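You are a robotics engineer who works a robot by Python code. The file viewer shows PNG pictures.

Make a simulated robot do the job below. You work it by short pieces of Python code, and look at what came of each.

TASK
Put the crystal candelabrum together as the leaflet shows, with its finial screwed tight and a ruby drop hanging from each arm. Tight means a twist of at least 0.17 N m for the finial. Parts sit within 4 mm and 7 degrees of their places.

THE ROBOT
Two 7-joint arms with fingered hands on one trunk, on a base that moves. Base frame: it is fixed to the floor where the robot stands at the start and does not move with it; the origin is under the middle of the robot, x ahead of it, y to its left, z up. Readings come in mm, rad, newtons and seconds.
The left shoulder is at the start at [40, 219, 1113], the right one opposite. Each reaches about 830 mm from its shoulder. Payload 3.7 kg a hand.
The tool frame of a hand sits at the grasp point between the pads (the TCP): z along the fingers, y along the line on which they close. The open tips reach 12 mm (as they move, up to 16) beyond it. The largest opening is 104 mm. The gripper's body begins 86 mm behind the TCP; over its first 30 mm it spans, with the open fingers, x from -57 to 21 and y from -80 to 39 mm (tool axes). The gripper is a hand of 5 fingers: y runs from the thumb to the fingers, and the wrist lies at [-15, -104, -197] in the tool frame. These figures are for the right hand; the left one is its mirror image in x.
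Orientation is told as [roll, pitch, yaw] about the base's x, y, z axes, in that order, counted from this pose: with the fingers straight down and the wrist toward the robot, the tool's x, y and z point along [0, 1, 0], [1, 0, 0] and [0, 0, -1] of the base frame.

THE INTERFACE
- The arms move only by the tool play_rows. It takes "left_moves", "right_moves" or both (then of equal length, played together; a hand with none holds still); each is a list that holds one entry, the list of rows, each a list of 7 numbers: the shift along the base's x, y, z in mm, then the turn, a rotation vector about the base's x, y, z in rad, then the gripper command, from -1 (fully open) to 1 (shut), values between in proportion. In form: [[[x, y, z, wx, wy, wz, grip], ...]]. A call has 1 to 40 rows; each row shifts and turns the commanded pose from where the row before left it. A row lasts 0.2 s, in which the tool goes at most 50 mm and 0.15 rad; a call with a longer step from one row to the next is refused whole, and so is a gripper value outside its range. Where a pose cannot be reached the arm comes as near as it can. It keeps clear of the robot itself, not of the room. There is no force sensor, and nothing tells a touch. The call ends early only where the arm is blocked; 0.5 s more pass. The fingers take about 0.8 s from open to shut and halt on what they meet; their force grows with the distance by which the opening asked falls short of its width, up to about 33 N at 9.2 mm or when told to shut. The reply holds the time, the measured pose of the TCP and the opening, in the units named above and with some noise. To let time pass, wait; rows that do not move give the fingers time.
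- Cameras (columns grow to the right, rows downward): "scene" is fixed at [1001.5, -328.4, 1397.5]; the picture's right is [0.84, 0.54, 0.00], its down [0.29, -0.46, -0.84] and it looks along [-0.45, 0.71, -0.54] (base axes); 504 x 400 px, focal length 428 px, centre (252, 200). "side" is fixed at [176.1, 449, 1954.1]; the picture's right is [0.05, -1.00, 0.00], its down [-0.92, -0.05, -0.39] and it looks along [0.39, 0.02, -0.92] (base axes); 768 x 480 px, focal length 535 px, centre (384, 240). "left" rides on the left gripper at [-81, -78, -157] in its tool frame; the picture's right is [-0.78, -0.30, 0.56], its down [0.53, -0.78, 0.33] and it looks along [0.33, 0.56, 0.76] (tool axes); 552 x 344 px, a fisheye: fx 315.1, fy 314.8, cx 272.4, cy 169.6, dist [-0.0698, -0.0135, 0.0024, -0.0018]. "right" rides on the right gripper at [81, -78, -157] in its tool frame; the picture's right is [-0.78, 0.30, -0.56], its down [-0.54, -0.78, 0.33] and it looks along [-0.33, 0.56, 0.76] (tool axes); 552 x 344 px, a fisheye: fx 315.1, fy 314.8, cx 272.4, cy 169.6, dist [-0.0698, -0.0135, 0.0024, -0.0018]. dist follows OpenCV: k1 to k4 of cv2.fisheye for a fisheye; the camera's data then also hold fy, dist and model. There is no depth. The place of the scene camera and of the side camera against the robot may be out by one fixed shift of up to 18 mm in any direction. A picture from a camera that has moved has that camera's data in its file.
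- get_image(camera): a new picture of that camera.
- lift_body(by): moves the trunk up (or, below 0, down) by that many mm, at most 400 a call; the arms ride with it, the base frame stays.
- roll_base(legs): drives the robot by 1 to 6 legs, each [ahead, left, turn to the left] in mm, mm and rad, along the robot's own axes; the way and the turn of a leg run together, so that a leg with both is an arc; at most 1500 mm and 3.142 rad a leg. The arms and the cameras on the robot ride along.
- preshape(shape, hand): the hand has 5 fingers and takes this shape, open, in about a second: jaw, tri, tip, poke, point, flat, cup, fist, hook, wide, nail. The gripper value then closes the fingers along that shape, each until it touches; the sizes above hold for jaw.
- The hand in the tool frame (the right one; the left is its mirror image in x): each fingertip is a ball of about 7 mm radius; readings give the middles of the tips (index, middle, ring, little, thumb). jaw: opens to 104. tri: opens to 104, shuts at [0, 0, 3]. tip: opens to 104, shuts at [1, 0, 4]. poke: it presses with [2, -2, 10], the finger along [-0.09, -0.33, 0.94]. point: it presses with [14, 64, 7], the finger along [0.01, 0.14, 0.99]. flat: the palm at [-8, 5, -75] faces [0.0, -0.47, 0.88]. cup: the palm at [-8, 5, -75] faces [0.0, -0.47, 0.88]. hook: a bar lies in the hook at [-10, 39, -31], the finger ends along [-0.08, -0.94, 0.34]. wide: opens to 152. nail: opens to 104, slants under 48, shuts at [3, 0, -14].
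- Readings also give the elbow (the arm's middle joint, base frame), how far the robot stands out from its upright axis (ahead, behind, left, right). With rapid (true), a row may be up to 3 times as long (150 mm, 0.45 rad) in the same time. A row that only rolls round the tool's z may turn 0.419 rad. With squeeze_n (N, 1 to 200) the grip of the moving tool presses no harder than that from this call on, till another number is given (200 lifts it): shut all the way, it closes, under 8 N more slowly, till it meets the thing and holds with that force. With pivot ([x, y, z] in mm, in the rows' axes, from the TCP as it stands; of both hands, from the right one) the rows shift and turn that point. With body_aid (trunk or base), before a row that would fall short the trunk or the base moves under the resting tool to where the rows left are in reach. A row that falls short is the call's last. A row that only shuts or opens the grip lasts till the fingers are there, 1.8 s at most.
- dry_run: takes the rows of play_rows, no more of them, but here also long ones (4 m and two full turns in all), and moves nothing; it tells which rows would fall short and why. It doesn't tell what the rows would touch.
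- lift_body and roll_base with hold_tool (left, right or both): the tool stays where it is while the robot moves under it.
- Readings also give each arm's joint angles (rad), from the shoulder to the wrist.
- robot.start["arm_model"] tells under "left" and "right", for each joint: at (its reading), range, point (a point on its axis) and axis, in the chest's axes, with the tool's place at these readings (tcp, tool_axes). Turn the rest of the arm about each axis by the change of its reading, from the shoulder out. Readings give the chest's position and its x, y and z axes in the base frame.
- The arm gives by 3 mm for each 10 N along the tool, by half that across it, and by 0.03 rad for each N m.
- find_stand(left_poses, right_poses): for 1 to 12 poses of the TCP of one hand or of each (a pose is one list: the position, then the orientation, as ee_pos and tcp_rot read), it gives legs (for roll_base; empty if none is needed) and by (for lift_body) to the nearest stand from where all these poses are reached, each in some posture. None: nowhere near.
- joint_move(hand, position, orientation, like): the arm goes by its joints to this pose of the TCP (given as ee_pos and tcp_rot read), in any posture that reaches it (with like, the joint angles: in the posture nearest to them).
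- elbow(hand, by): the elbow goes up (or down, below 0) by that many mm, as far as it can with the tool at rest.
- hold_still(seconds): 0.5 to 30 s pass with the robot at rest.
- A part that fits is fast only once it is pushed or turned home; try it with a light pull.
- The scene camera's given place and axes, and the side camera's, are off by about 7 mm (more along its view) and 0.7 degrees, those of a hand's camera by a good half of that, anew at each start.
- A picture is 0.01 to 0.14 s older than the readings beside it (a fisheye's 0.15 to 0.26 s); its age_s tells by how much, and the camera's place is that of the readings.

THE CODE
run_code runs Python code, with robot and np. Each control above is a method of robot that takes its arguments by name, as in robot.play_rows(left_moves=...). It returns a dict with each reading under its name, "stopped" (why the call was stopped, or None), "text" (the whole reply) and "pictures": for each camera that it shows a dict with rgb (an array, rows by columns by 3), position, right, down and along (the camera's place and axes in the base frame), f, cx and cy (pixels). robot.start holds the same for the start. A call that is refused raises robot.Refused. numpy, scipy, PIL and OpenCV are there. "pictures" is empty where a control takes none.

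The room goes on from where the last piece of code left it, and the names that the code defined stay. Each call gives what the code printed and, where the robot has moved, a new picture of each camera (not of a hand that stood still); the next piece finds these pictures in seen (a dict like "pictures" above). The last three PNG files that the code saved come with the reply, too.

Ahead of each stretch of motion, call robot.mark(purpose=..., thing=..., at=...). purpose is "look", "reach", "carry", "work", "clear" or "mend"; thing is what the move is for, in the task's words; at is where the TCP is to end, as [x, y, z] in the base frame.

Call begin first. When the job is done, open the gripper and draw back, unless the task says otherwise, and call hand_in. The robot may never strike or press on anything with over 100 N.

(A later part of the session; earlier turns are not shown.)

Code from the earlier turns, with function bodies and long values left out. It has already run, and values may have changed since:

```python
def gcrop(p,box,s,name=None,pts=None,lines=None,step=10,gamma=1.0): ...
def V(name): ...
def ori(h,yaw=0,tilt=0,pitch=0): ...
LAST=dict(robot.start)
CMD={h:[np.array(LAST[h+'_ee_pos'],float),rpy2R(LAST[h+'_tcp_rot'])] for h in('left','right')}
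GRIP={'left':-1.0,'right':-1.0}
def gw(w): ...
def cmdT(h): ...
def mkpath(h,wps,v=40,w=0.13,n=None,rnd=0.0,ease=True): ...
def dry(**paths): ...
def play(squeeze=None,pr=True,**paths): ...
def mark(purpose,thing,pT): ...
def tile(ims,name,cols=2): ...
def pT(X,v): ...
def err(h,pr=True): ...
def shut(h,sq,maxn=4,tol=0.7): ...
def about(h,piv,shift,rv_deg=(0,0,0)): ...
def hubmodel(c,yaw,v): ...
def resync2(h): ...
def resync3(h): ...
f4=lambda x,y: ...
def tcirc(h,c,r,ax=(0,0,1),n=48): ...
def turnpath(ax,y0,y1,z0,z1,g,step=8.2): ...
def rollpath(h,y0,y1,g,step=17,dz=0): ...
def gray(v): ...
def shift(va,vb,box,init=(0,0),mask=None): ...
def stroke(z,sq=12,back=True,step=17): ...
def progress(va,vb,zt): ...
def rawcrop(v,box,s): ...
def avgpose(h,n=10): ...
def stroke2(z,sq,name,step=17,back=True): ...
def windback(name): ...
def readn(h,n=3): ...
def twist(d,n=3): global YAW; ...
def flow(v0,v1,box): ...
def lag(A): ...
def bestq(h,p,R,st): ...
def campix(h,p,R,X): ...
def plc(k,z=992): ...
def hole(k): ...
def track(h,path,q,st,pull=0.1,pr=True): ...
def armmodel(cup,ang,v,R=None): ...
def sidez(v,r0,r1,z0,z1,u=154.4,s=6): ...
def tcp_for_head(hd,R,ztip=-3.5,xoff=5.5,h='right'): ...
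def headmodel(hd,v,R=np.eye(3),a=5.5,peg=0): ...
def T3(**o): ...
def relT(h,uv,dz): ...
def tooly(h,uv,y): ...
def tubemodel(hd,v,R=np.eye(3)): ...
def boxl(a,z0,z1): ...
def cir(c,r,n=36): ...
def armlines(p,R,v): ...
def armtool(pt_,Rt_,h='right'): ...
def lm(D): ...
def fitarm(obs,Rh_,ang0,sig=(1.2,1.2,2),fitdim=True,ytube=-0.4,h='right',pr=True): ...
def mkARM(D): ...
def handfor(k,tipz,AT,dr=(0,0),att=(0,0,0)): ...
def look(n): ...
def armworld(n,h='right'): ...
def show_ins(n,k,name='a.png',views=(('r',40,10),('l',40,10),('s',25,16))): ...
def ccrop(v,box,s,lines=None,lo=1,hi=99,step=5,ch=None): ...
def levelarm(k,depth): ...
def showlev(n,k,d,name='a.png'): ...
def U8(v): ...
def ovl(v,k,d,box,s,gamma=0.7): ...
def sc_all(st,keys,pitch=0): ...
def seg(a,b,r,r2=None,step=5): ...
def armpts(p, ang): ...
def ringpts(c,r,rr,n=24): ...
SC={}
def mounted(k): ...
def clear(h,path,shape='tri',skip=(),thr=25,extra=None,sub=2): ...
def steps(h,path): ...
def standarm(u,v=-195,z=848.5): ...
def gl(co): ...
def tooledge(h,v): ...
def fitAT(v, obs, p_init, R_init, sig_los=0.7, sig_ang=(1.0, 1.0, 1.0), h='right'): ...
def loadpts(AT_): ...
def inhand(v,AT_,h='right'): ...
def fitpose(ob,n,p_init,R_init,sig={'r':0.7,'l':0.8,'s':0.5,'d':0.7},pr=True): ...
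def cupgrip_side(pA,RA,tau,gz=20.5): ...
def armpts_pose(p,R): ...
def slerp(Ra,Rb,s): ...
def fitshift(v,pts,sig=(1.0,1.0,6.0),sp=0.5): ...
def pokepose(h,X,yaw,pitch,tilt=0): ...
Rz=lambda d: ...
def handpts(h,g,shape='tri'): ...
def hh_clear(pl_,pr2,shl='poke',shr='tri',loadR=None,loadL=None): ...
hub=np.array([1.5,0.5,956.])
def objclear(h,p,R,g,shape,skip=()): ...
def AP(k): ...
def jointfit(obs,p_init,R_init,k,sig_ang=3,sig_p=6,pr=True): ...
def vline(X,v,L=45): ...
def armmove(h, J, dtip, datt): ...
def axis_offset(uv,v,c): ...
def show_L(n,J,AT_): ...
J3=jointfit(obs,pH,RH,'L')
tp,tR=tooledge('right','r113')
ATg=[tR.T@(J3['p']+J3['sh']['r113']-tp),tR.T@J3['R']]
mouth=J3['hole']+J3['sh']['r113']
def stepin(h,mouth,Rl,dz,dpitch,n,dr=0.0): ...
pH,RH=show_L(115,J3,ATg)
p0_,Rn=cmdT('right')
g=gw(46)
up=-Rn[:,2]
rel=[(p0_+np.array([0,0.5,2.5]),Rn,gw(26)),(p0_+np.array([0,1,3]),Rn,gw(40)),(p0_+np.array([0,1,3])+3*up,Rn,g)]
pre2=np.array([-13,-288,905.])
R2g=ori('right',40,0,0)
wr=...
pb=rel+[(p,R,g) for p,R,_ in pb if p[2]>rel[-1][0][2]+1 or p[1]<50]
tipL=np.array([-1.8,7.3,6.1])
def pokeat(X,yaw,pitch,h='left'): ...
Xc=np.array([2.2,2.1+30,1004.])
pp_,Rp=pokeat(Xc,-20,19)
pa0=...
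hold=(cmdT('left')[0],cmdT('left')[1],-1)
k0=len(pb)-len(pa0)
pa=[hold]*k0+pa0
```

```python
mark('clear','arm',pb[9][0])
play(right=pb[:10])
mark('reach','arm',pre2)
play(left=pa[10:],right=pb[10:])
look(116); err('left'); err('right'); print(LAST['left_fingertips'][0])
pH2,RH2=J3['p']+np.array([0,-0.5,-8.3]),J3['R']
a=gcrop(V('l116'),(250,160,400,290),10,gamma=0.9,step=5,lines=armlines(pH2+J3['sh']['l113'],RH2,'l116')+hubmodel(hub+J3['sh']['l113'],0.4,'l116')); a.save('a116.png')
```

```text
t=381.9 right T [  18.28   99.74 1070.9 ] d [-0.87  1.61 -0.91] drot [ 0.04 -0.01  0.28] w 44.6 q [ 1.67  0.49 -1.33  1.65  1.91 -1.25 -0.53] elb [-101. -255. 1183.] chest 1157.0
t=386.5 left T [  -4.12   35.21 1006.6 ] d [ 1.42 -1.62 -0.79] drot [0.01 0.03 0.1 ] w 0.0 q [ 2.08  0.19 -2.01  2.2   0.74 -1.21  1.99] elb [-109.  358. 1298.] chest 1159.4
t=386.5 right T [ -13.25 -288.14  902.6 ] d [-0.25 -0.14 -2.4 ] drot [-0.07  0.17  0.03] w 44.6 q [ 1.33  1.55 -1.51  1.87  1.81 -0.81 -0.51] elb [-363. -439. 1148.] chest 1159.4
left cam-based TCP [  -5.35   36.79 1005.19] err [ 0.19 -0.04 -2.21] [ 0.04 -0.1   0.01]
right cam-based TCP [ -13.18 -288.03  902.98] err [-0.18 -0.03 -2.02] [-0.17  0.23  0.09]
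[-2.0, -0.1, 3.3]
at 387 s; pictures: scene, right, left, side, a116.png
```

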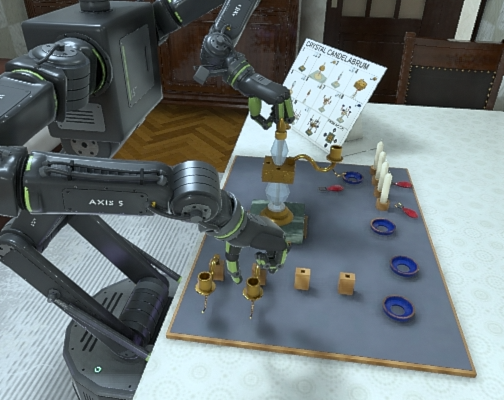

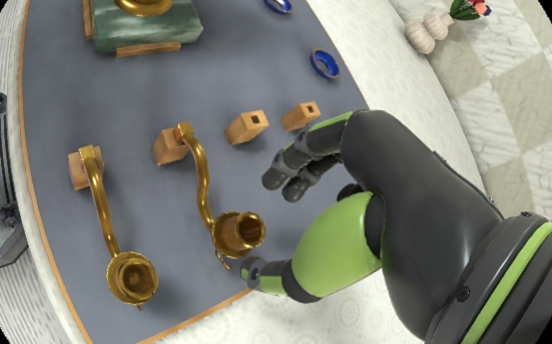

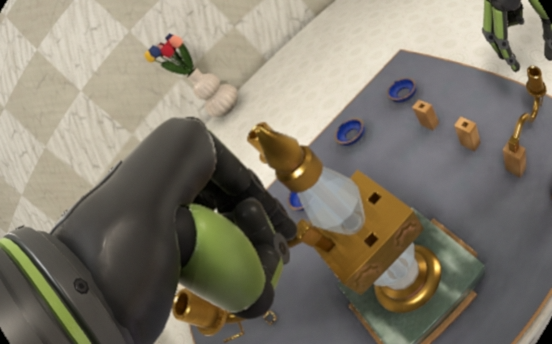

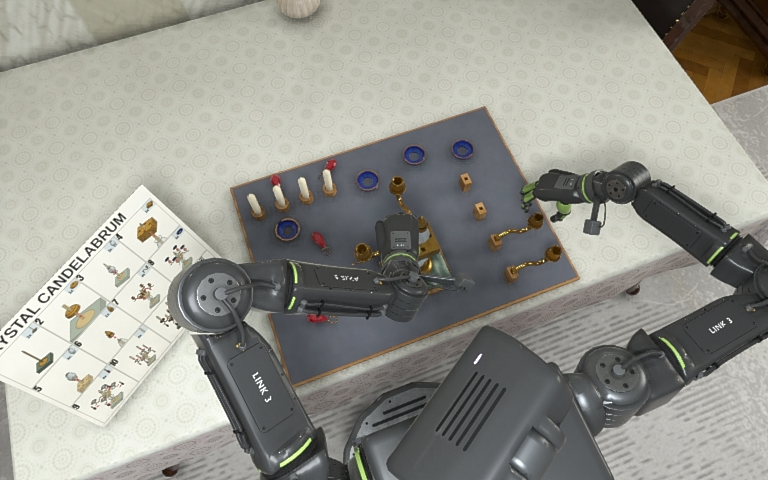

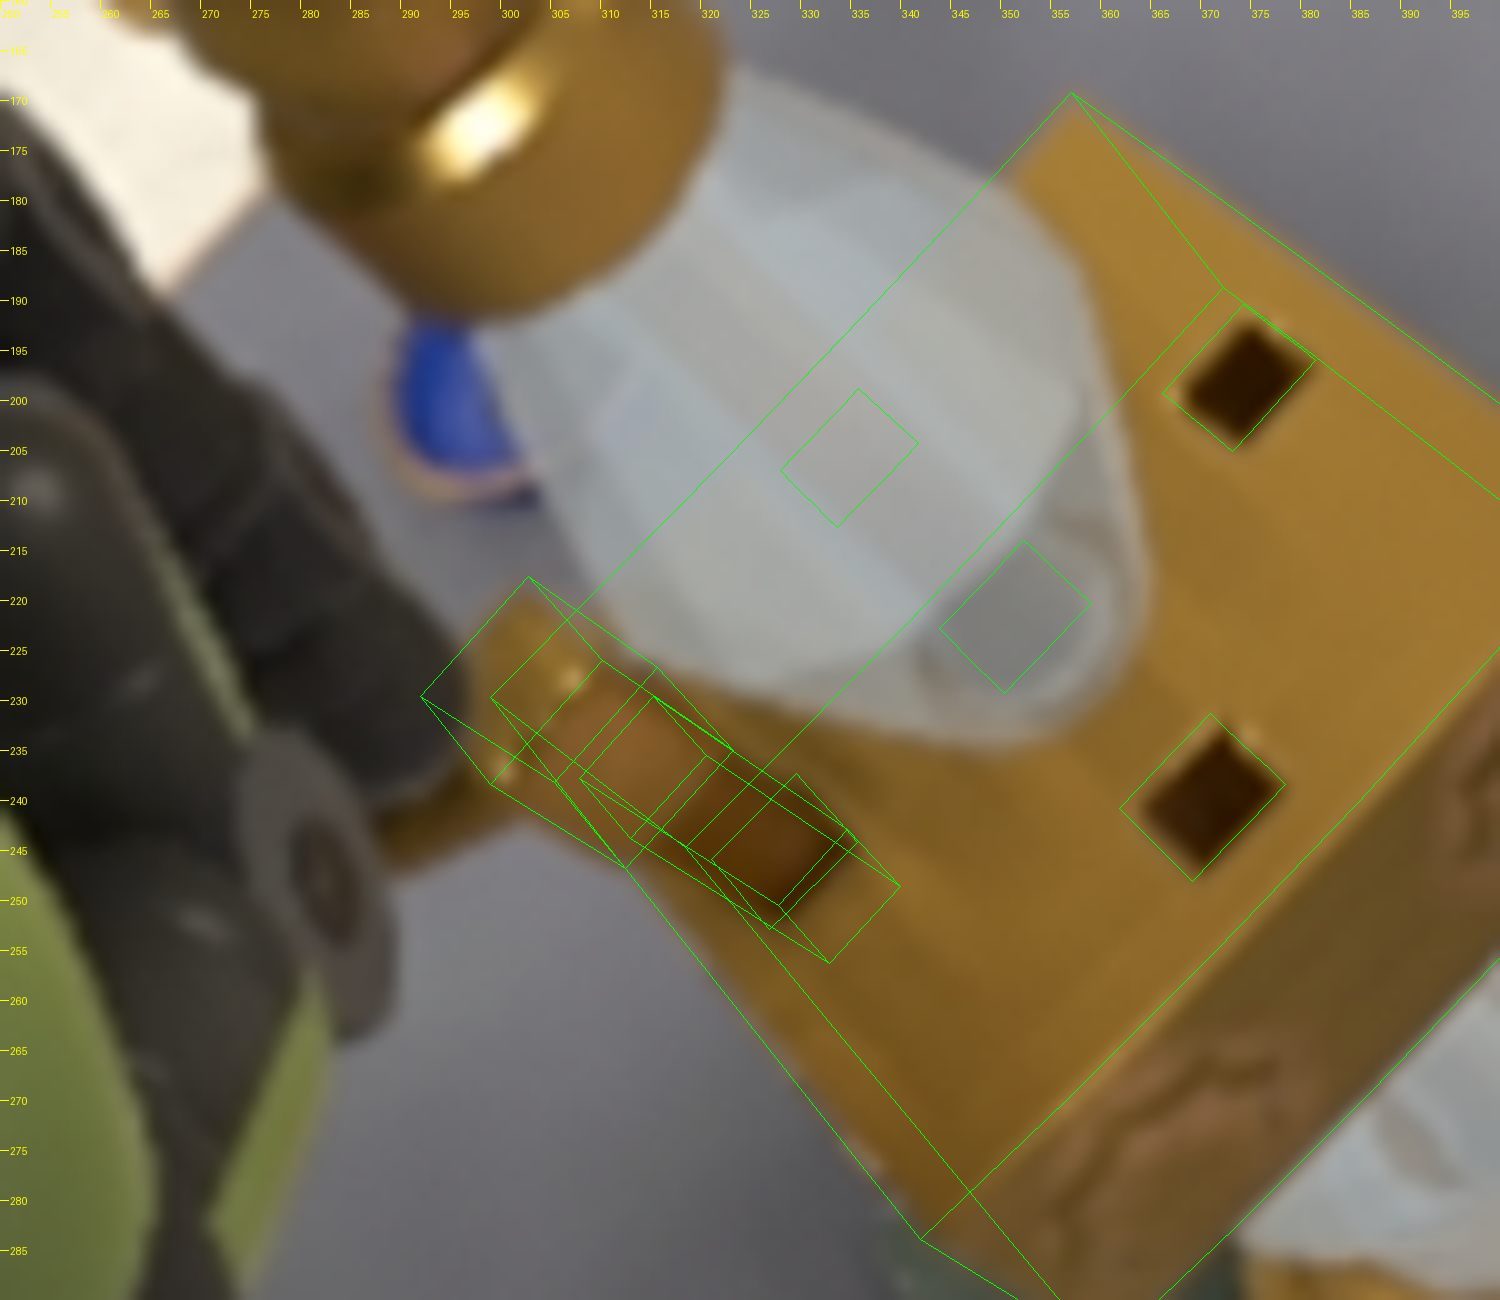

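```python
tp,tR=tooledge('left','l116'); tipL=np.array(LAST['left_fingertips'][0])
c0=tp+tR@tipL; print('tip centre',c0,pT(c0,'l116'))
pl,Rl=cmdT('left')
way=[(1.9,32.4,998.5),(1.9,32.4,995),(1.9,31.9,992),(1.9,31.1,989),(1.9,30.5,986),(1.9,30.3,983),(1.9,30.3,980),(1.9,30.3,977)]
pa=[(pl+np.array(w)-c0,Rl,-1) for w in way]
print([np.round(p-pl,1) for p,R,g in pa])
mark('work','arm: press it home',pa[-1][0])
play(left=pa)
look(117); err('left'); print(LAST['left_fingertips'][0])
pH2,RH2=levelarm('L',25.4)
a=gcrop(V('l117'),(250,140,400,270),10,gamma=0.9,step=5,lines=armlines(pH2+J3['sh']['l113'],RH2,'l117')+hubmodel(hub+J3['sh']['l113'],0.4,'l117')); a.save('a117.png')
```

```text
tip centre [  -5.11   34.58 1002.03] [286.55 230.35]
[array([ 7. , -2.2, -3.5]), array([ 7. , -2.2, -7. ]), array([  7. ,  -2.7, -10. ]), array([  7. ,  -3.5, -13. ]), array([  7. ,  -4.1, -16. ]), array([  7. ,  -4.3, -19. ]), array([  7. ,  -4.3, -22. ]), array([  7. ,  -4.3, -25. ])]
t=388.6 left T [  2.28  30.19 981.9 ] d [ 0.81 -2.36 -0.46] drot [-0.01 -0.02 -0.02] w 0.0 q [ 2.    0.17 -2.04  2.16  0.67 -1.22  2.  ] elb [ -96.  352. 1273.] chest 1159.0
left cam-based TCP [  1.62  32.47 981.03] err [ 0.15 -0.08 -1.33] [-0.03 -0.09  0.02]
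[-2.0, -0.1, 3.3]
at 389 s; pictures: scene, left, side, a117.png
```

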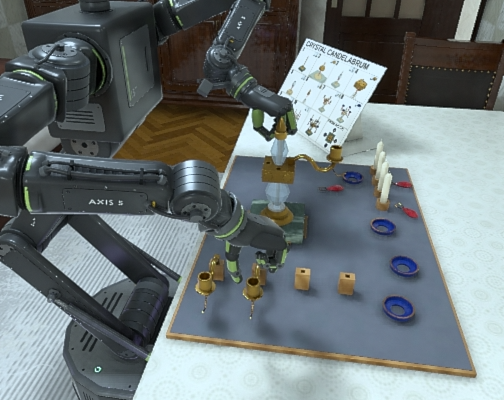

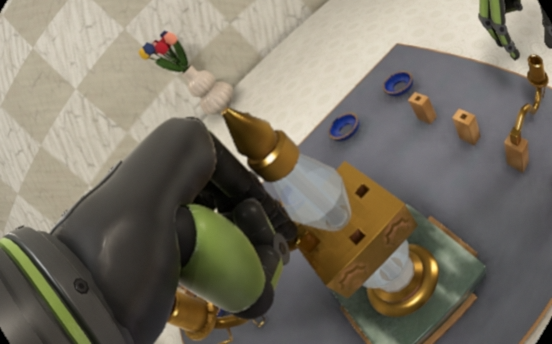

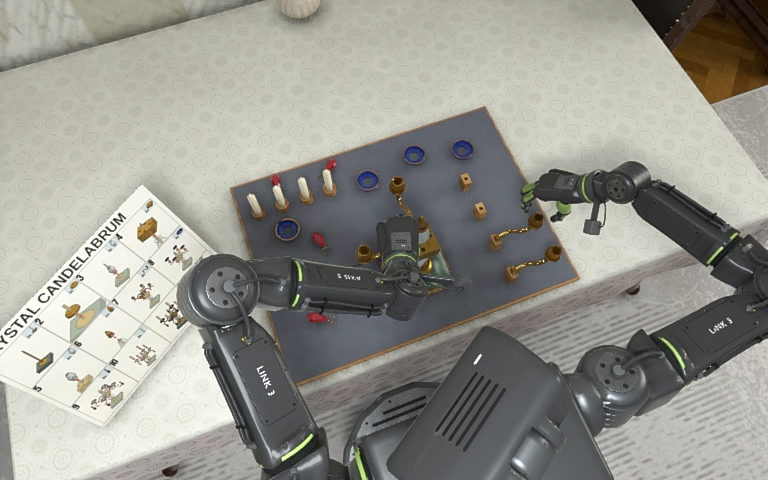

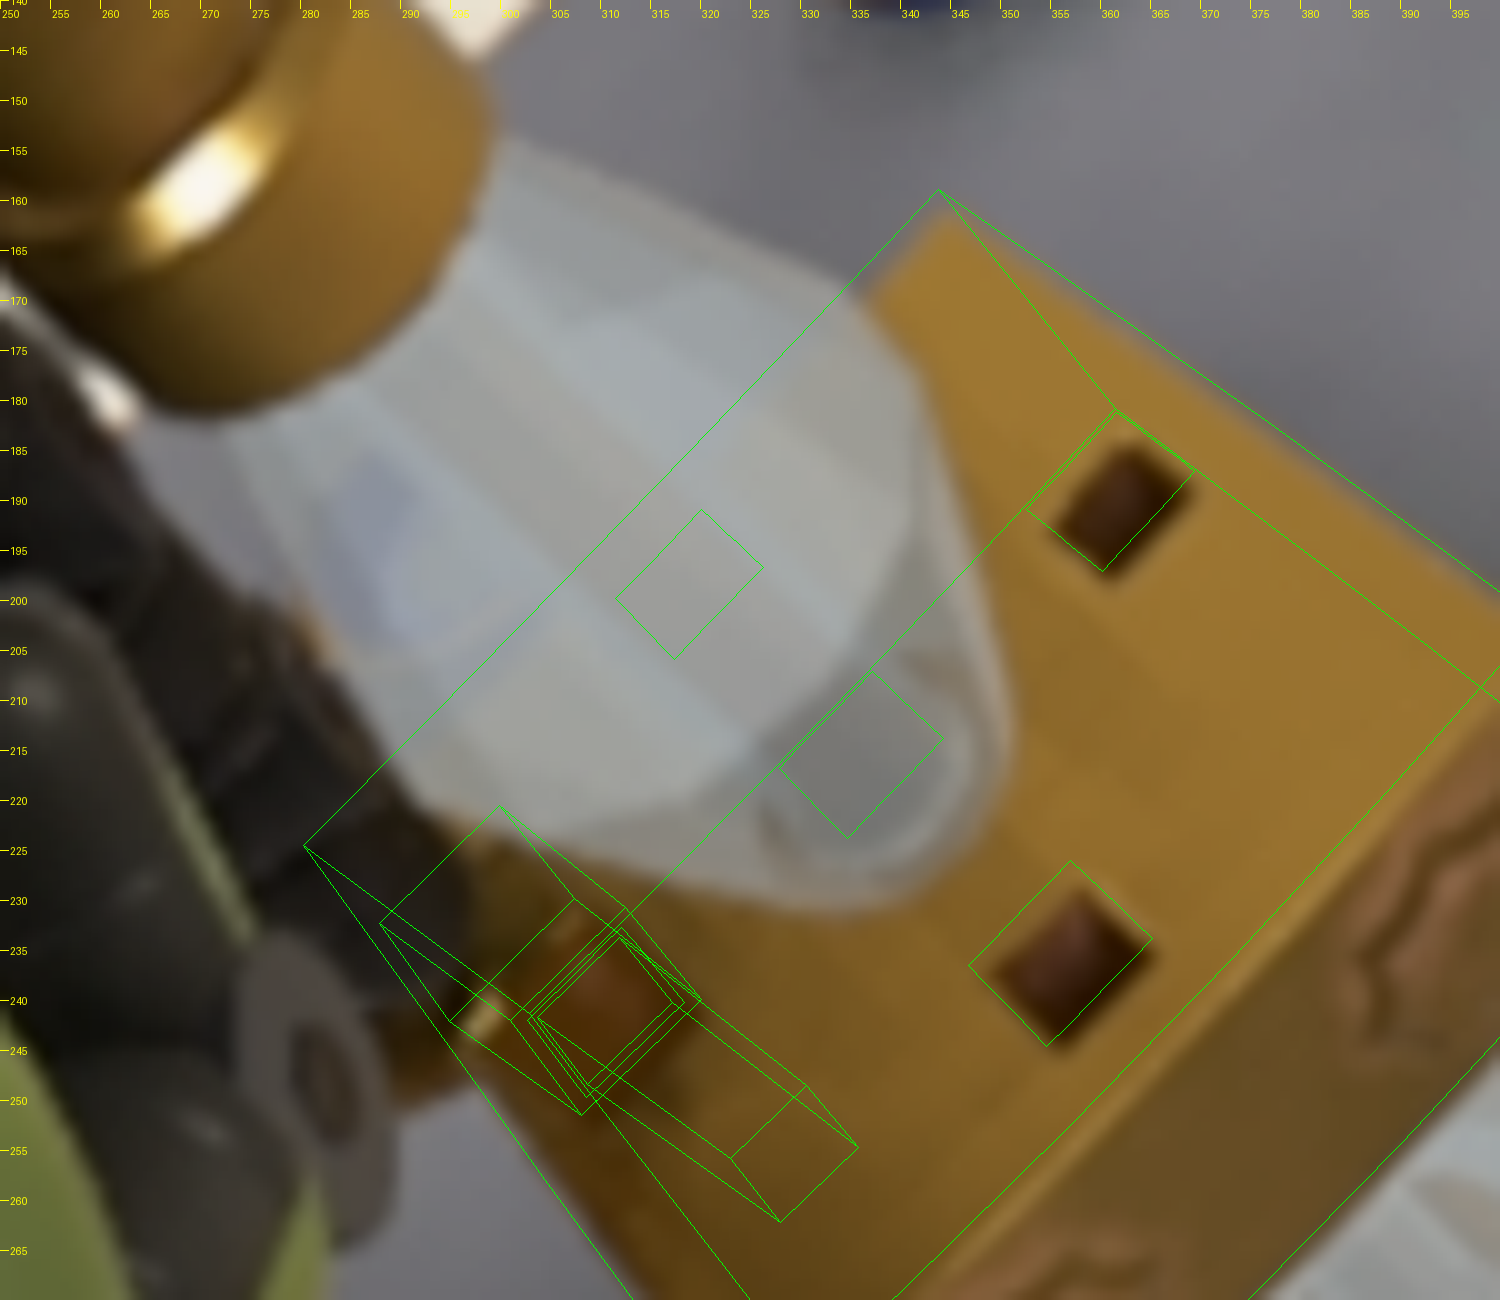

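```python
pl,Rl=cmdT('left')
mark('work','arm: press it home',pl+np.array([0,0,-3.5]))
play(left=[(pl+np.array([0,0,-2]),Rl,-1),(pl+np.array([0,0,-3.5]),Rl,-1)])
hub_l=hub+J3['sh']['l113']
SC['armL']=mounted('L')
pl,Rl=cmdT('left')
park=np.array([40,300,1060.])
wl=[(pl+np.array([-3,5,40]),Rl,-1),(np.array([-15,110,1065.]),ori('left',-22,0,10),-1),(park,ori('left',-25,0,0),-1)]
pa=mkpath('left',wl,v=32,rnd=0.7)
clear('left',pa,'poke',thr=20); t_=dry(left=pa).split('\n')[0]; print(t_)
if t_.startswith('every'):
    mark('clear','arm',park)
    play(left=pa)
    look(118)
    p,R=standarm(-12.6)
    a=gcrop(V('r118'),(140,110,300,290),7,lines=armlines(p,R,'r118'),gamma=0.8)
    pH2,RH2=levelarm('L',25.4); pF2,RF2=levelarm('F',25.4)
    b=gcrop(V('d118'),(340,165,460,275),10,lines=armlines(pH2,RH2,'d118')+armlines(pF2,RF2,'d118'),gamma=0.8)
    tile([a,b],'a118.png',2)
```

```text
t=389.4 left T [  1.98  29.78 982.2 ] d [ 0.51 -2.77  3.34] drot [-0.25 -0.36  0.06] w 0.0 q [ 2.    0.17 -2.04  2.16  0.66 -1.23  2.01] elb [ -96.  352. 1273.] chest 1159.5
left 13 rows; close: {'finial': (4.3, 'index', 1), 'crystal': (1.4, 'index', 1), 'hub': (17.0, 'index', 1), 'armL': (-0.1, 'index', 1)}
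every row is in reach
t=392.3 left T [  41.08  299.92 1058.8 ] d [ 1.08 -0.08 -1.2 ] drot [-0.03  0.08 -0.  ] w 0.0 q [ 2.27  1.02 -2.09  2.03  1.58 -0.95  0.59] elb [-242.  580. 1261.] chest 1158.4
at 392 s; pictures: scene, left, side
```

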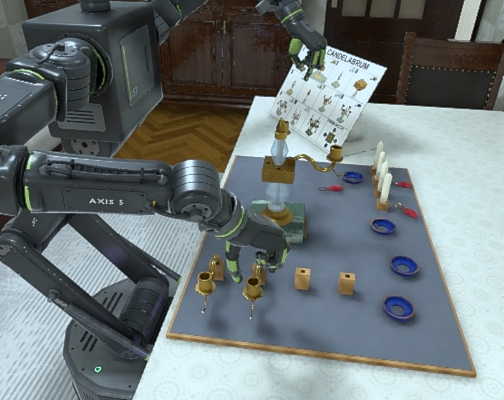

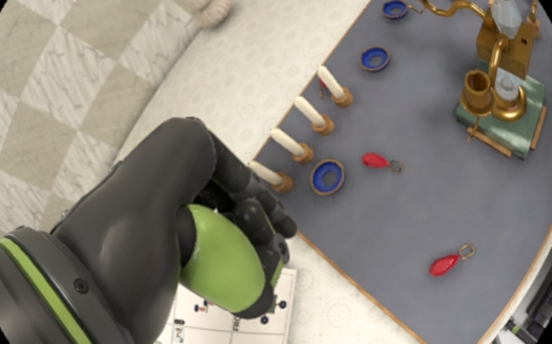

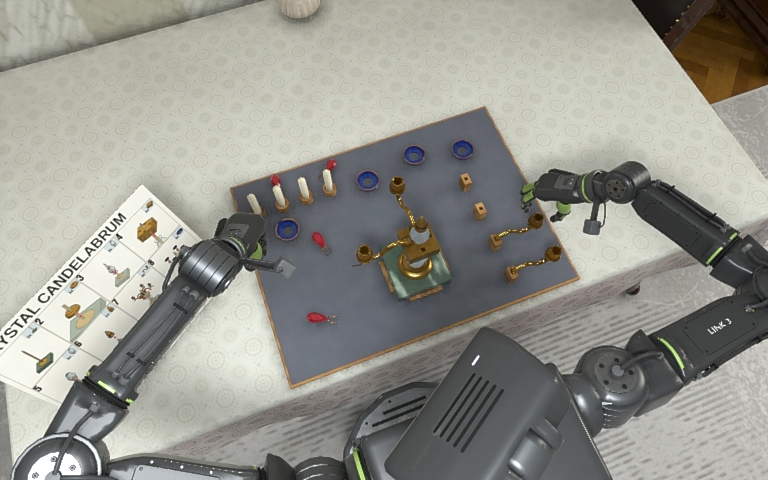

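View /workdir/runs/start0/a118.png

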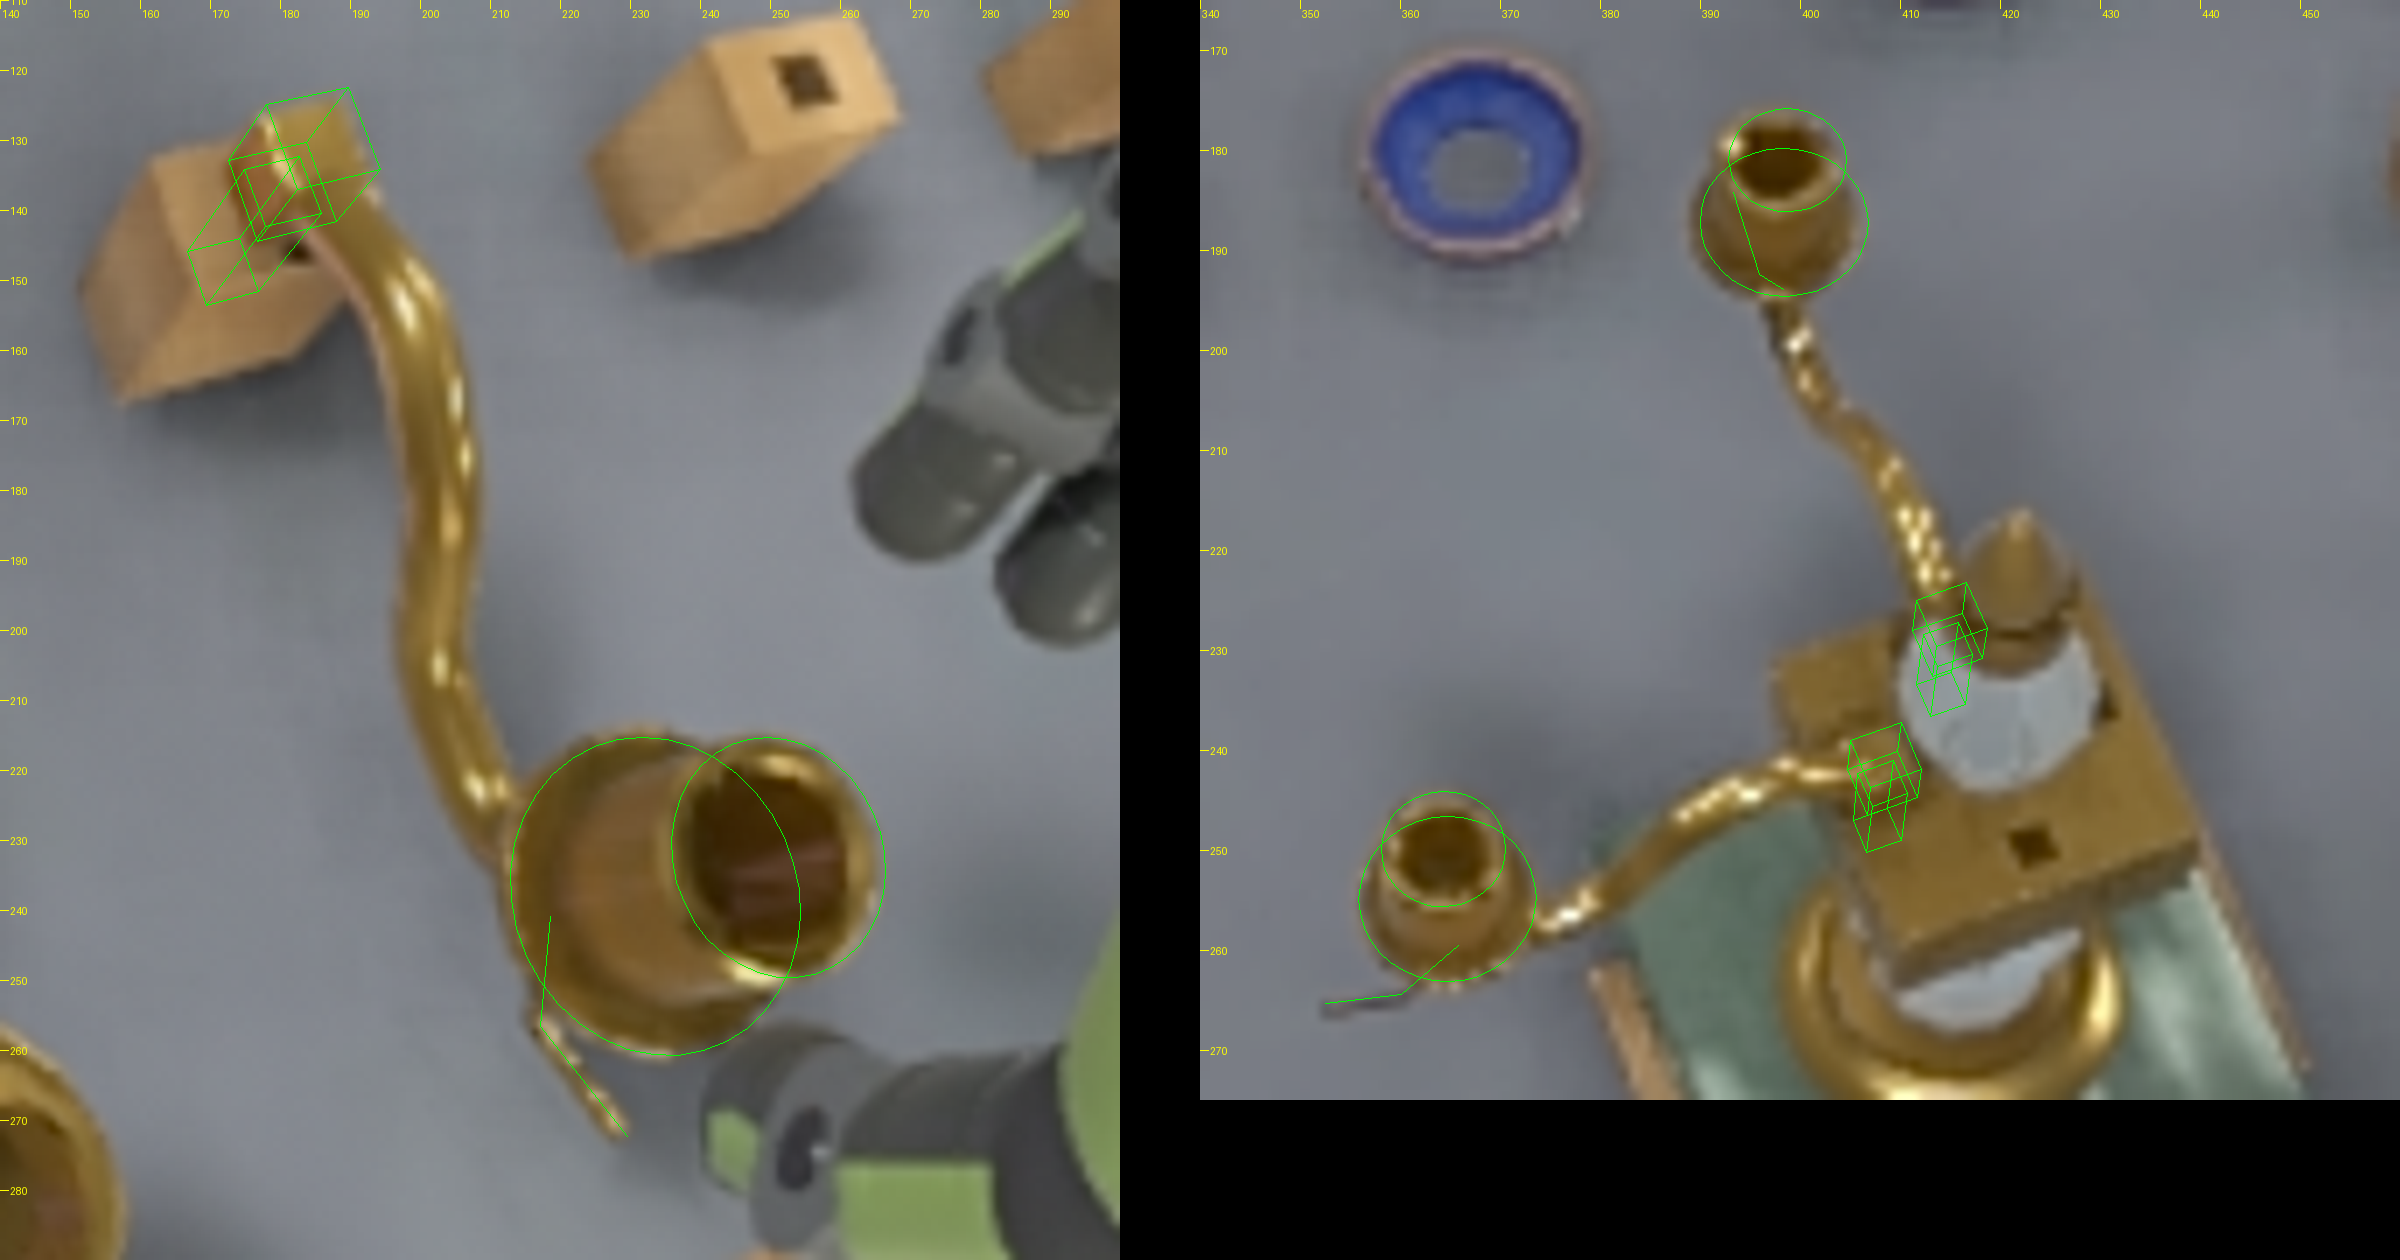

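```python
p0_,Rn=cmdT('right')
tgt=np.array([-13.3,-288.4,872.8])
mark('reach','arm',tgt)
play(right=mkpath('right',[(tgt,Rn,gw(38))],v=11))
shut('right',22)
look(119); err('right')
p,R=standarm(-13)
a=gcrop(V('r119'),(160,80,330,260),7,lines=armlines(p,R,'r119'),gamma=0.8); a.save('a119.png')
```

```text
t=393.6 right T [ -11.32 -286.82  871.4 ] d [ 1.98  1.58 -1.4 ] drot [-0.07  0.17  0.03] w 37.7 q [ 1.26  1.52 -1.55  1.84  1.81 -0.72 -0.56] elb [-358. -435. 1140.] chest 1158.4
widths [15.4, 14.6, 14.5] [[9.0, 14.0, 3.7], [-9.0, 11.2, 3.7], [-25.4, -5.7, -64.2], [-36.7, -6.2, -69.7], [0.5, -16.2, 3.0]]
t=396.1 right T [ -13.   -287.59  872.4 ] d [ 0.3   0.81 -0.4 ] drot [-0.04  0.04 -0.03] w 14.5 q [ 1.26  1.52 -1.55  1.84  1.81 -0.72 -0.56] elb [-356. -439. 1143.] chest 1158.4
right cam-based TCP [ -12.28 -286.75  871.16] err [ 1.02  1.65 -1.64] [-0.05  0.23  0.06]
at 396 s; pictures: scene, right, side, a119.png
```

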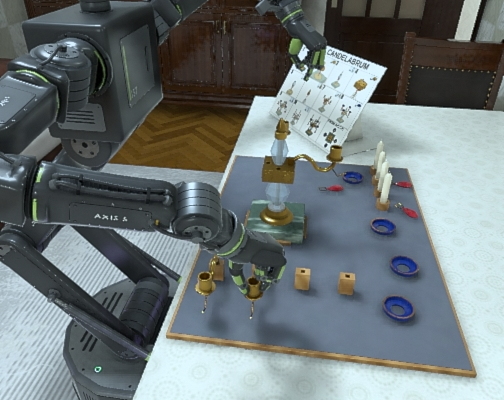

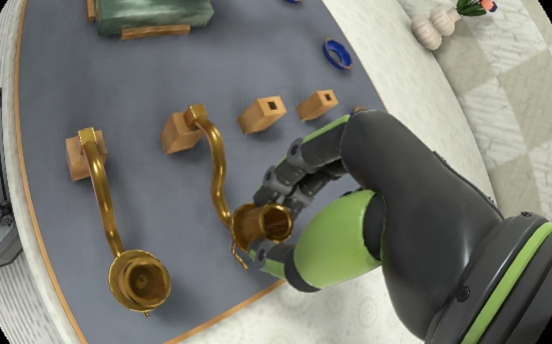

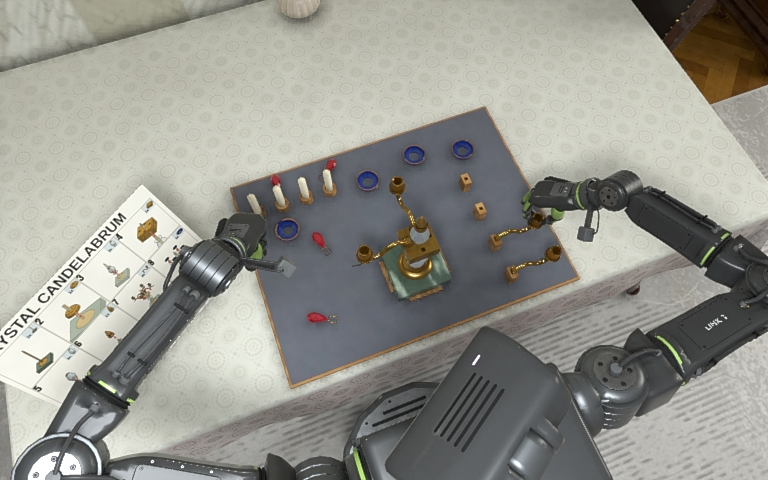

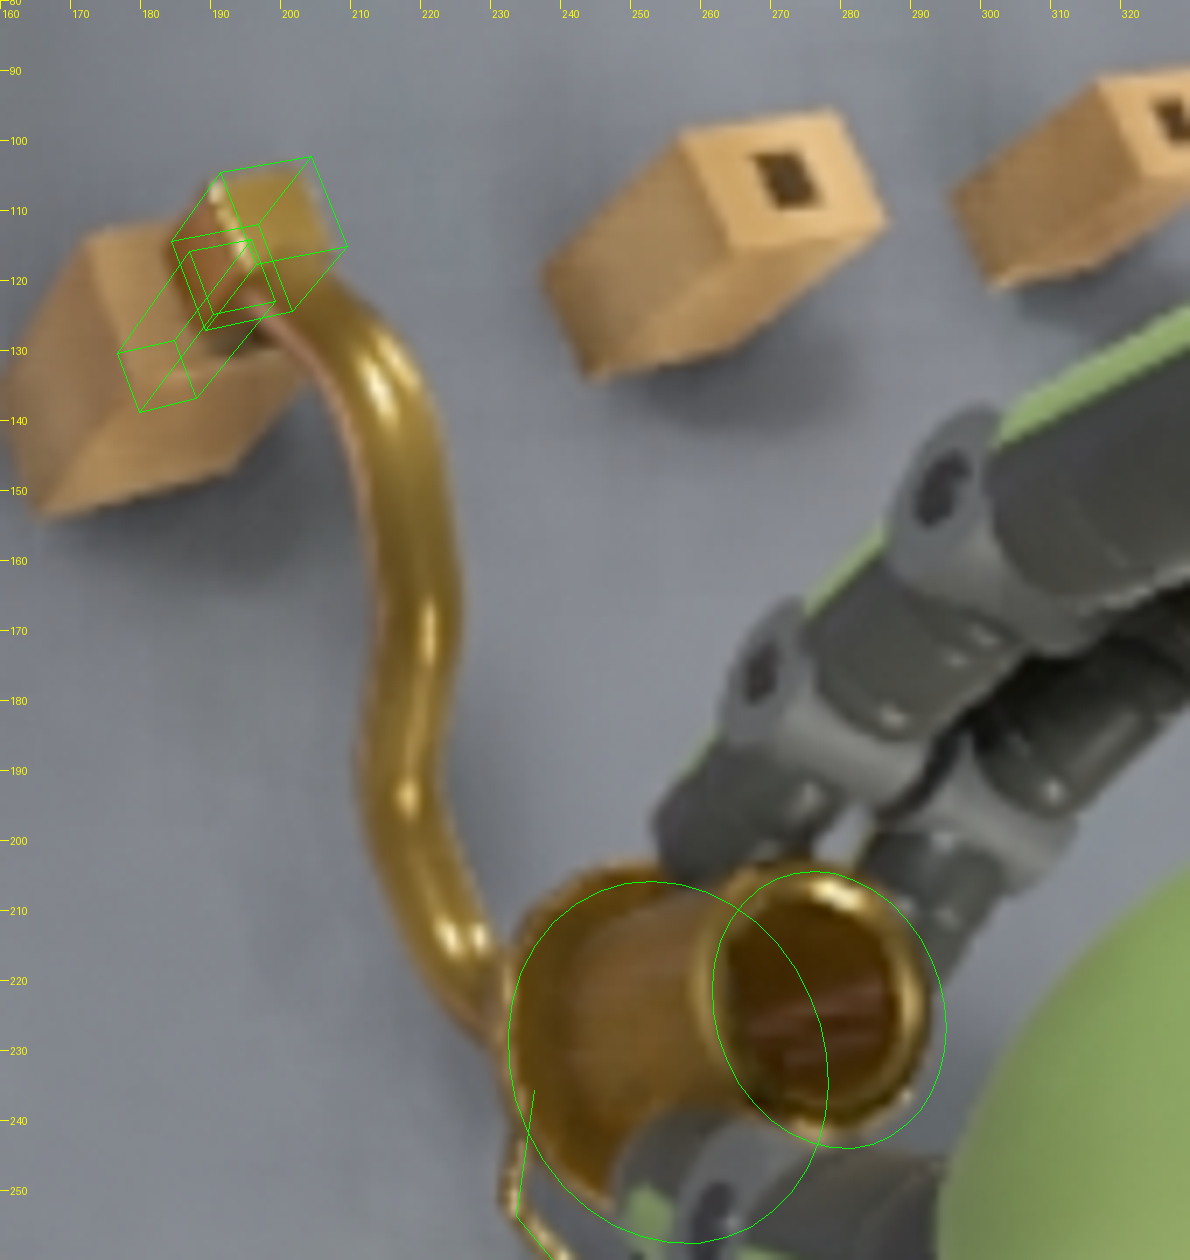

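```python
p0_,Rn=cmdT('right')
piv=p0_+3.5*Rn[:,2]
pb=[]
for dz,a_ in [(0.5,2),(2,3.5),(5,4),(8.5,4),(12,4)]:
    p,R=about('right',piv,(0,0,dz),(a_,0,0))[:2]; pb.append((p,R,1.0))
mark('carry','arm',pb[-1][0])
play(right=pb)
look(120); err('right'); print(LAST['right_fingertips'])
p,R=standarm(-13,z=848.5+12)
a=gcrop(V('r120'),(160,80,330,260),7,lines=armlines(p,R,'r120'),gamma=0.8); a.save('a120.png')
```

```text
t=397.5 right T [ -12.59 -287.89  879.1 ] d [ 0.71  0.75 -5.69] drot [-0.03  0.26 -0.07] w 12.4 q [ 1.26  1.54 -1.54  1.81  1.96 -0.73 -0.66] elb [-365. -439. 1143.] chest 1158.7
right cam-based TCP [ -12.36 -288.59  879.77] err [ 0.94  0.05 -5.02] [-0.06  0.17  0.02]
[[9.2, 14.8, 5.1], [-9.5, 10.1, 2.8], [-25.2, -3.6, -66.2], [-37.3, -6.2, -70.3], [1.2, -15.5, 3.2]]
at 398 s; pictures: scene, right, side, a120.png
```

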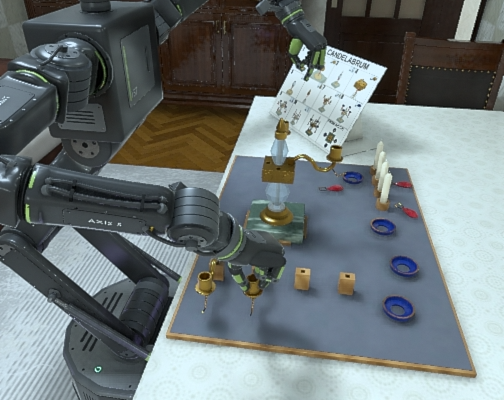

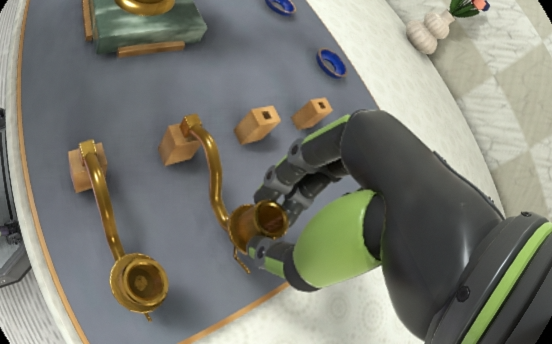

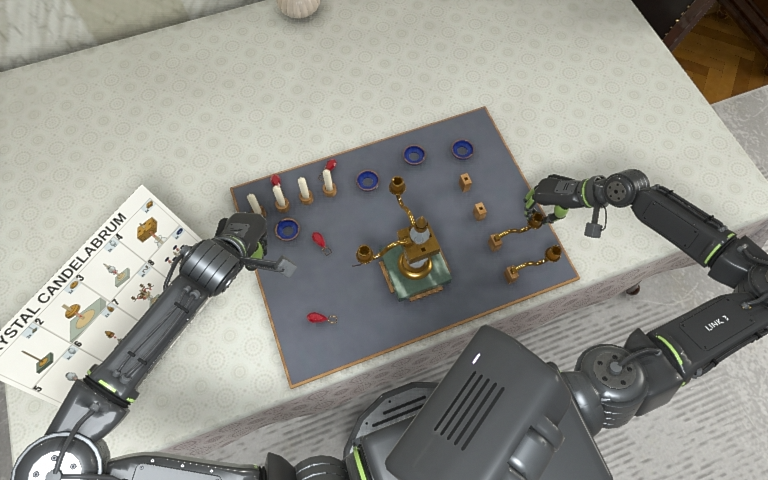

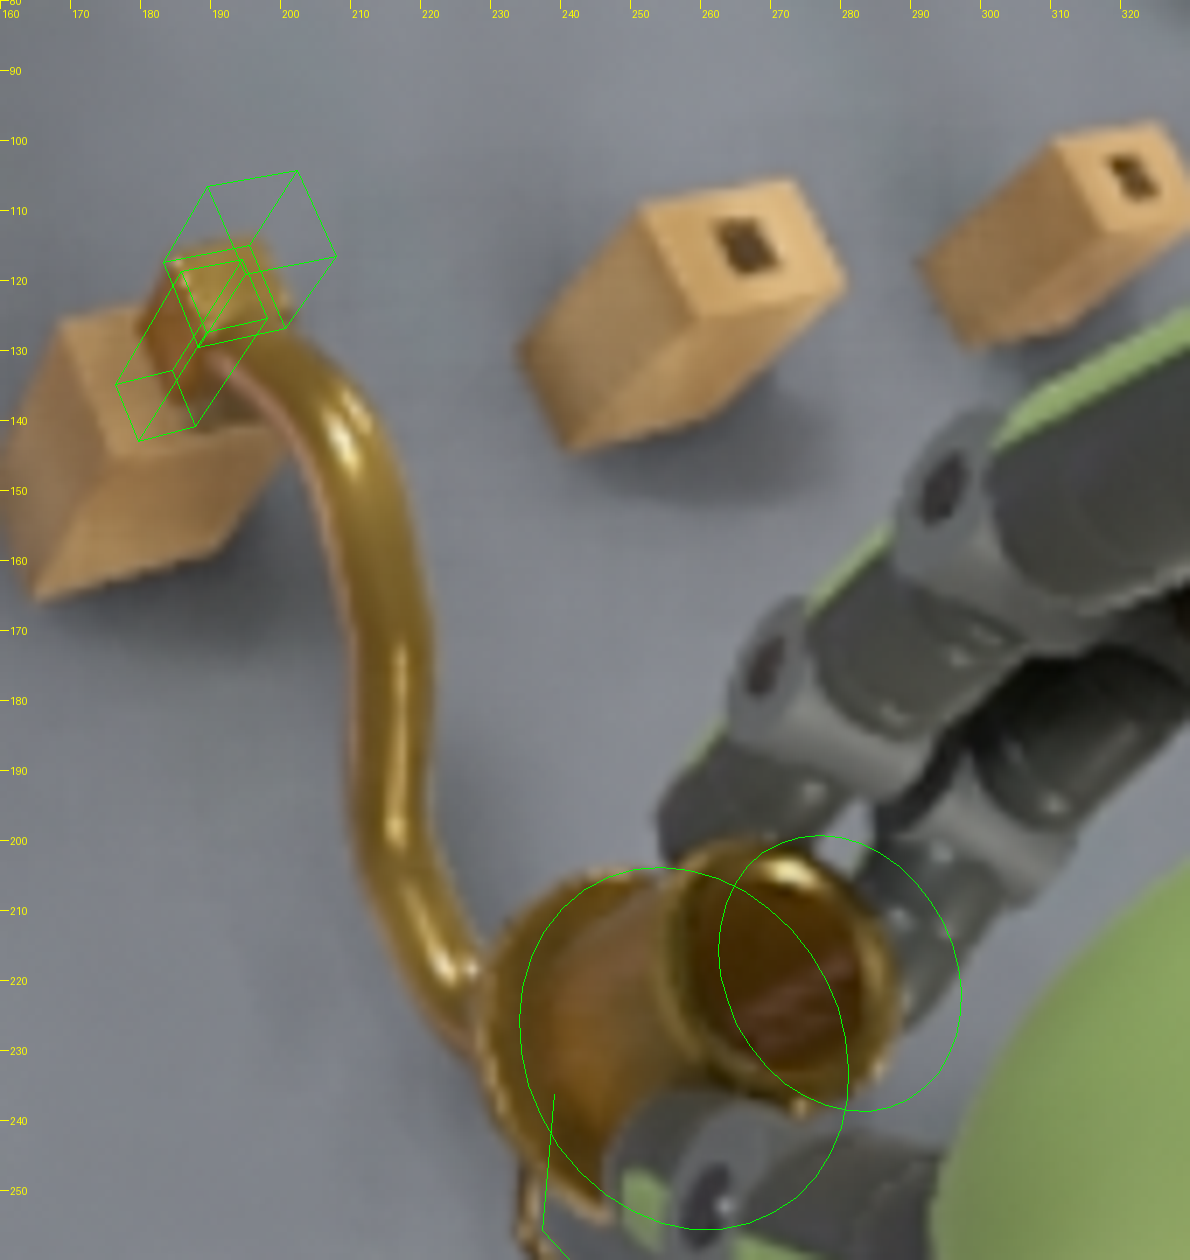

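```python
p0_,Rn=cmdT('right')
piv=p0_+3.5*Rn[:,2]
pb=[]
for dz,a_ in [(-4,1),(-7,3),(-9,5),(-9.5,7)]:
    p,R=about('right',piv,(0,0,dz),(a_,0,0))[:2]; pb.append((p,R,1.0))
mark('mend','arm',pb[-1][0])
play(right=pb)
look(121); err('right'); print(LAST['right_fingertips'])
p,R=standarm(-13,z=848.5)
a=gcrop(V('r121'),(160,80,330,260),7,lines=armlines(p,R,'r121'),gamma=0.8); a.save('a121.png')
```

```text
t=398.8 right T [ -11.45 -288.3   874.9 ] d [ 1.85  0.77 -0.34] drot [ 0.02  0.09 -0.3 ] w 13.8 q [ 1.22  1.53 -1.54  1.72  2.22 -0.72 -0.87] elb [-358. -439. 1141.] chest 1158.0
right cam-based TCP [ -11.12 -289.98  875.32] err [ 2.18 -0.92  0.09] [-0.04  0.03 -0.14]
[[9.4, 15.0, 4.3], [-9.5, 10.1, 2.8], [-25.2, -3.6, -66.2], [-37.3, -6.2, -70.3], [0.2, -16.8, 3.6]]
at 399 s; pictures: scene, right, side, a121.png
```

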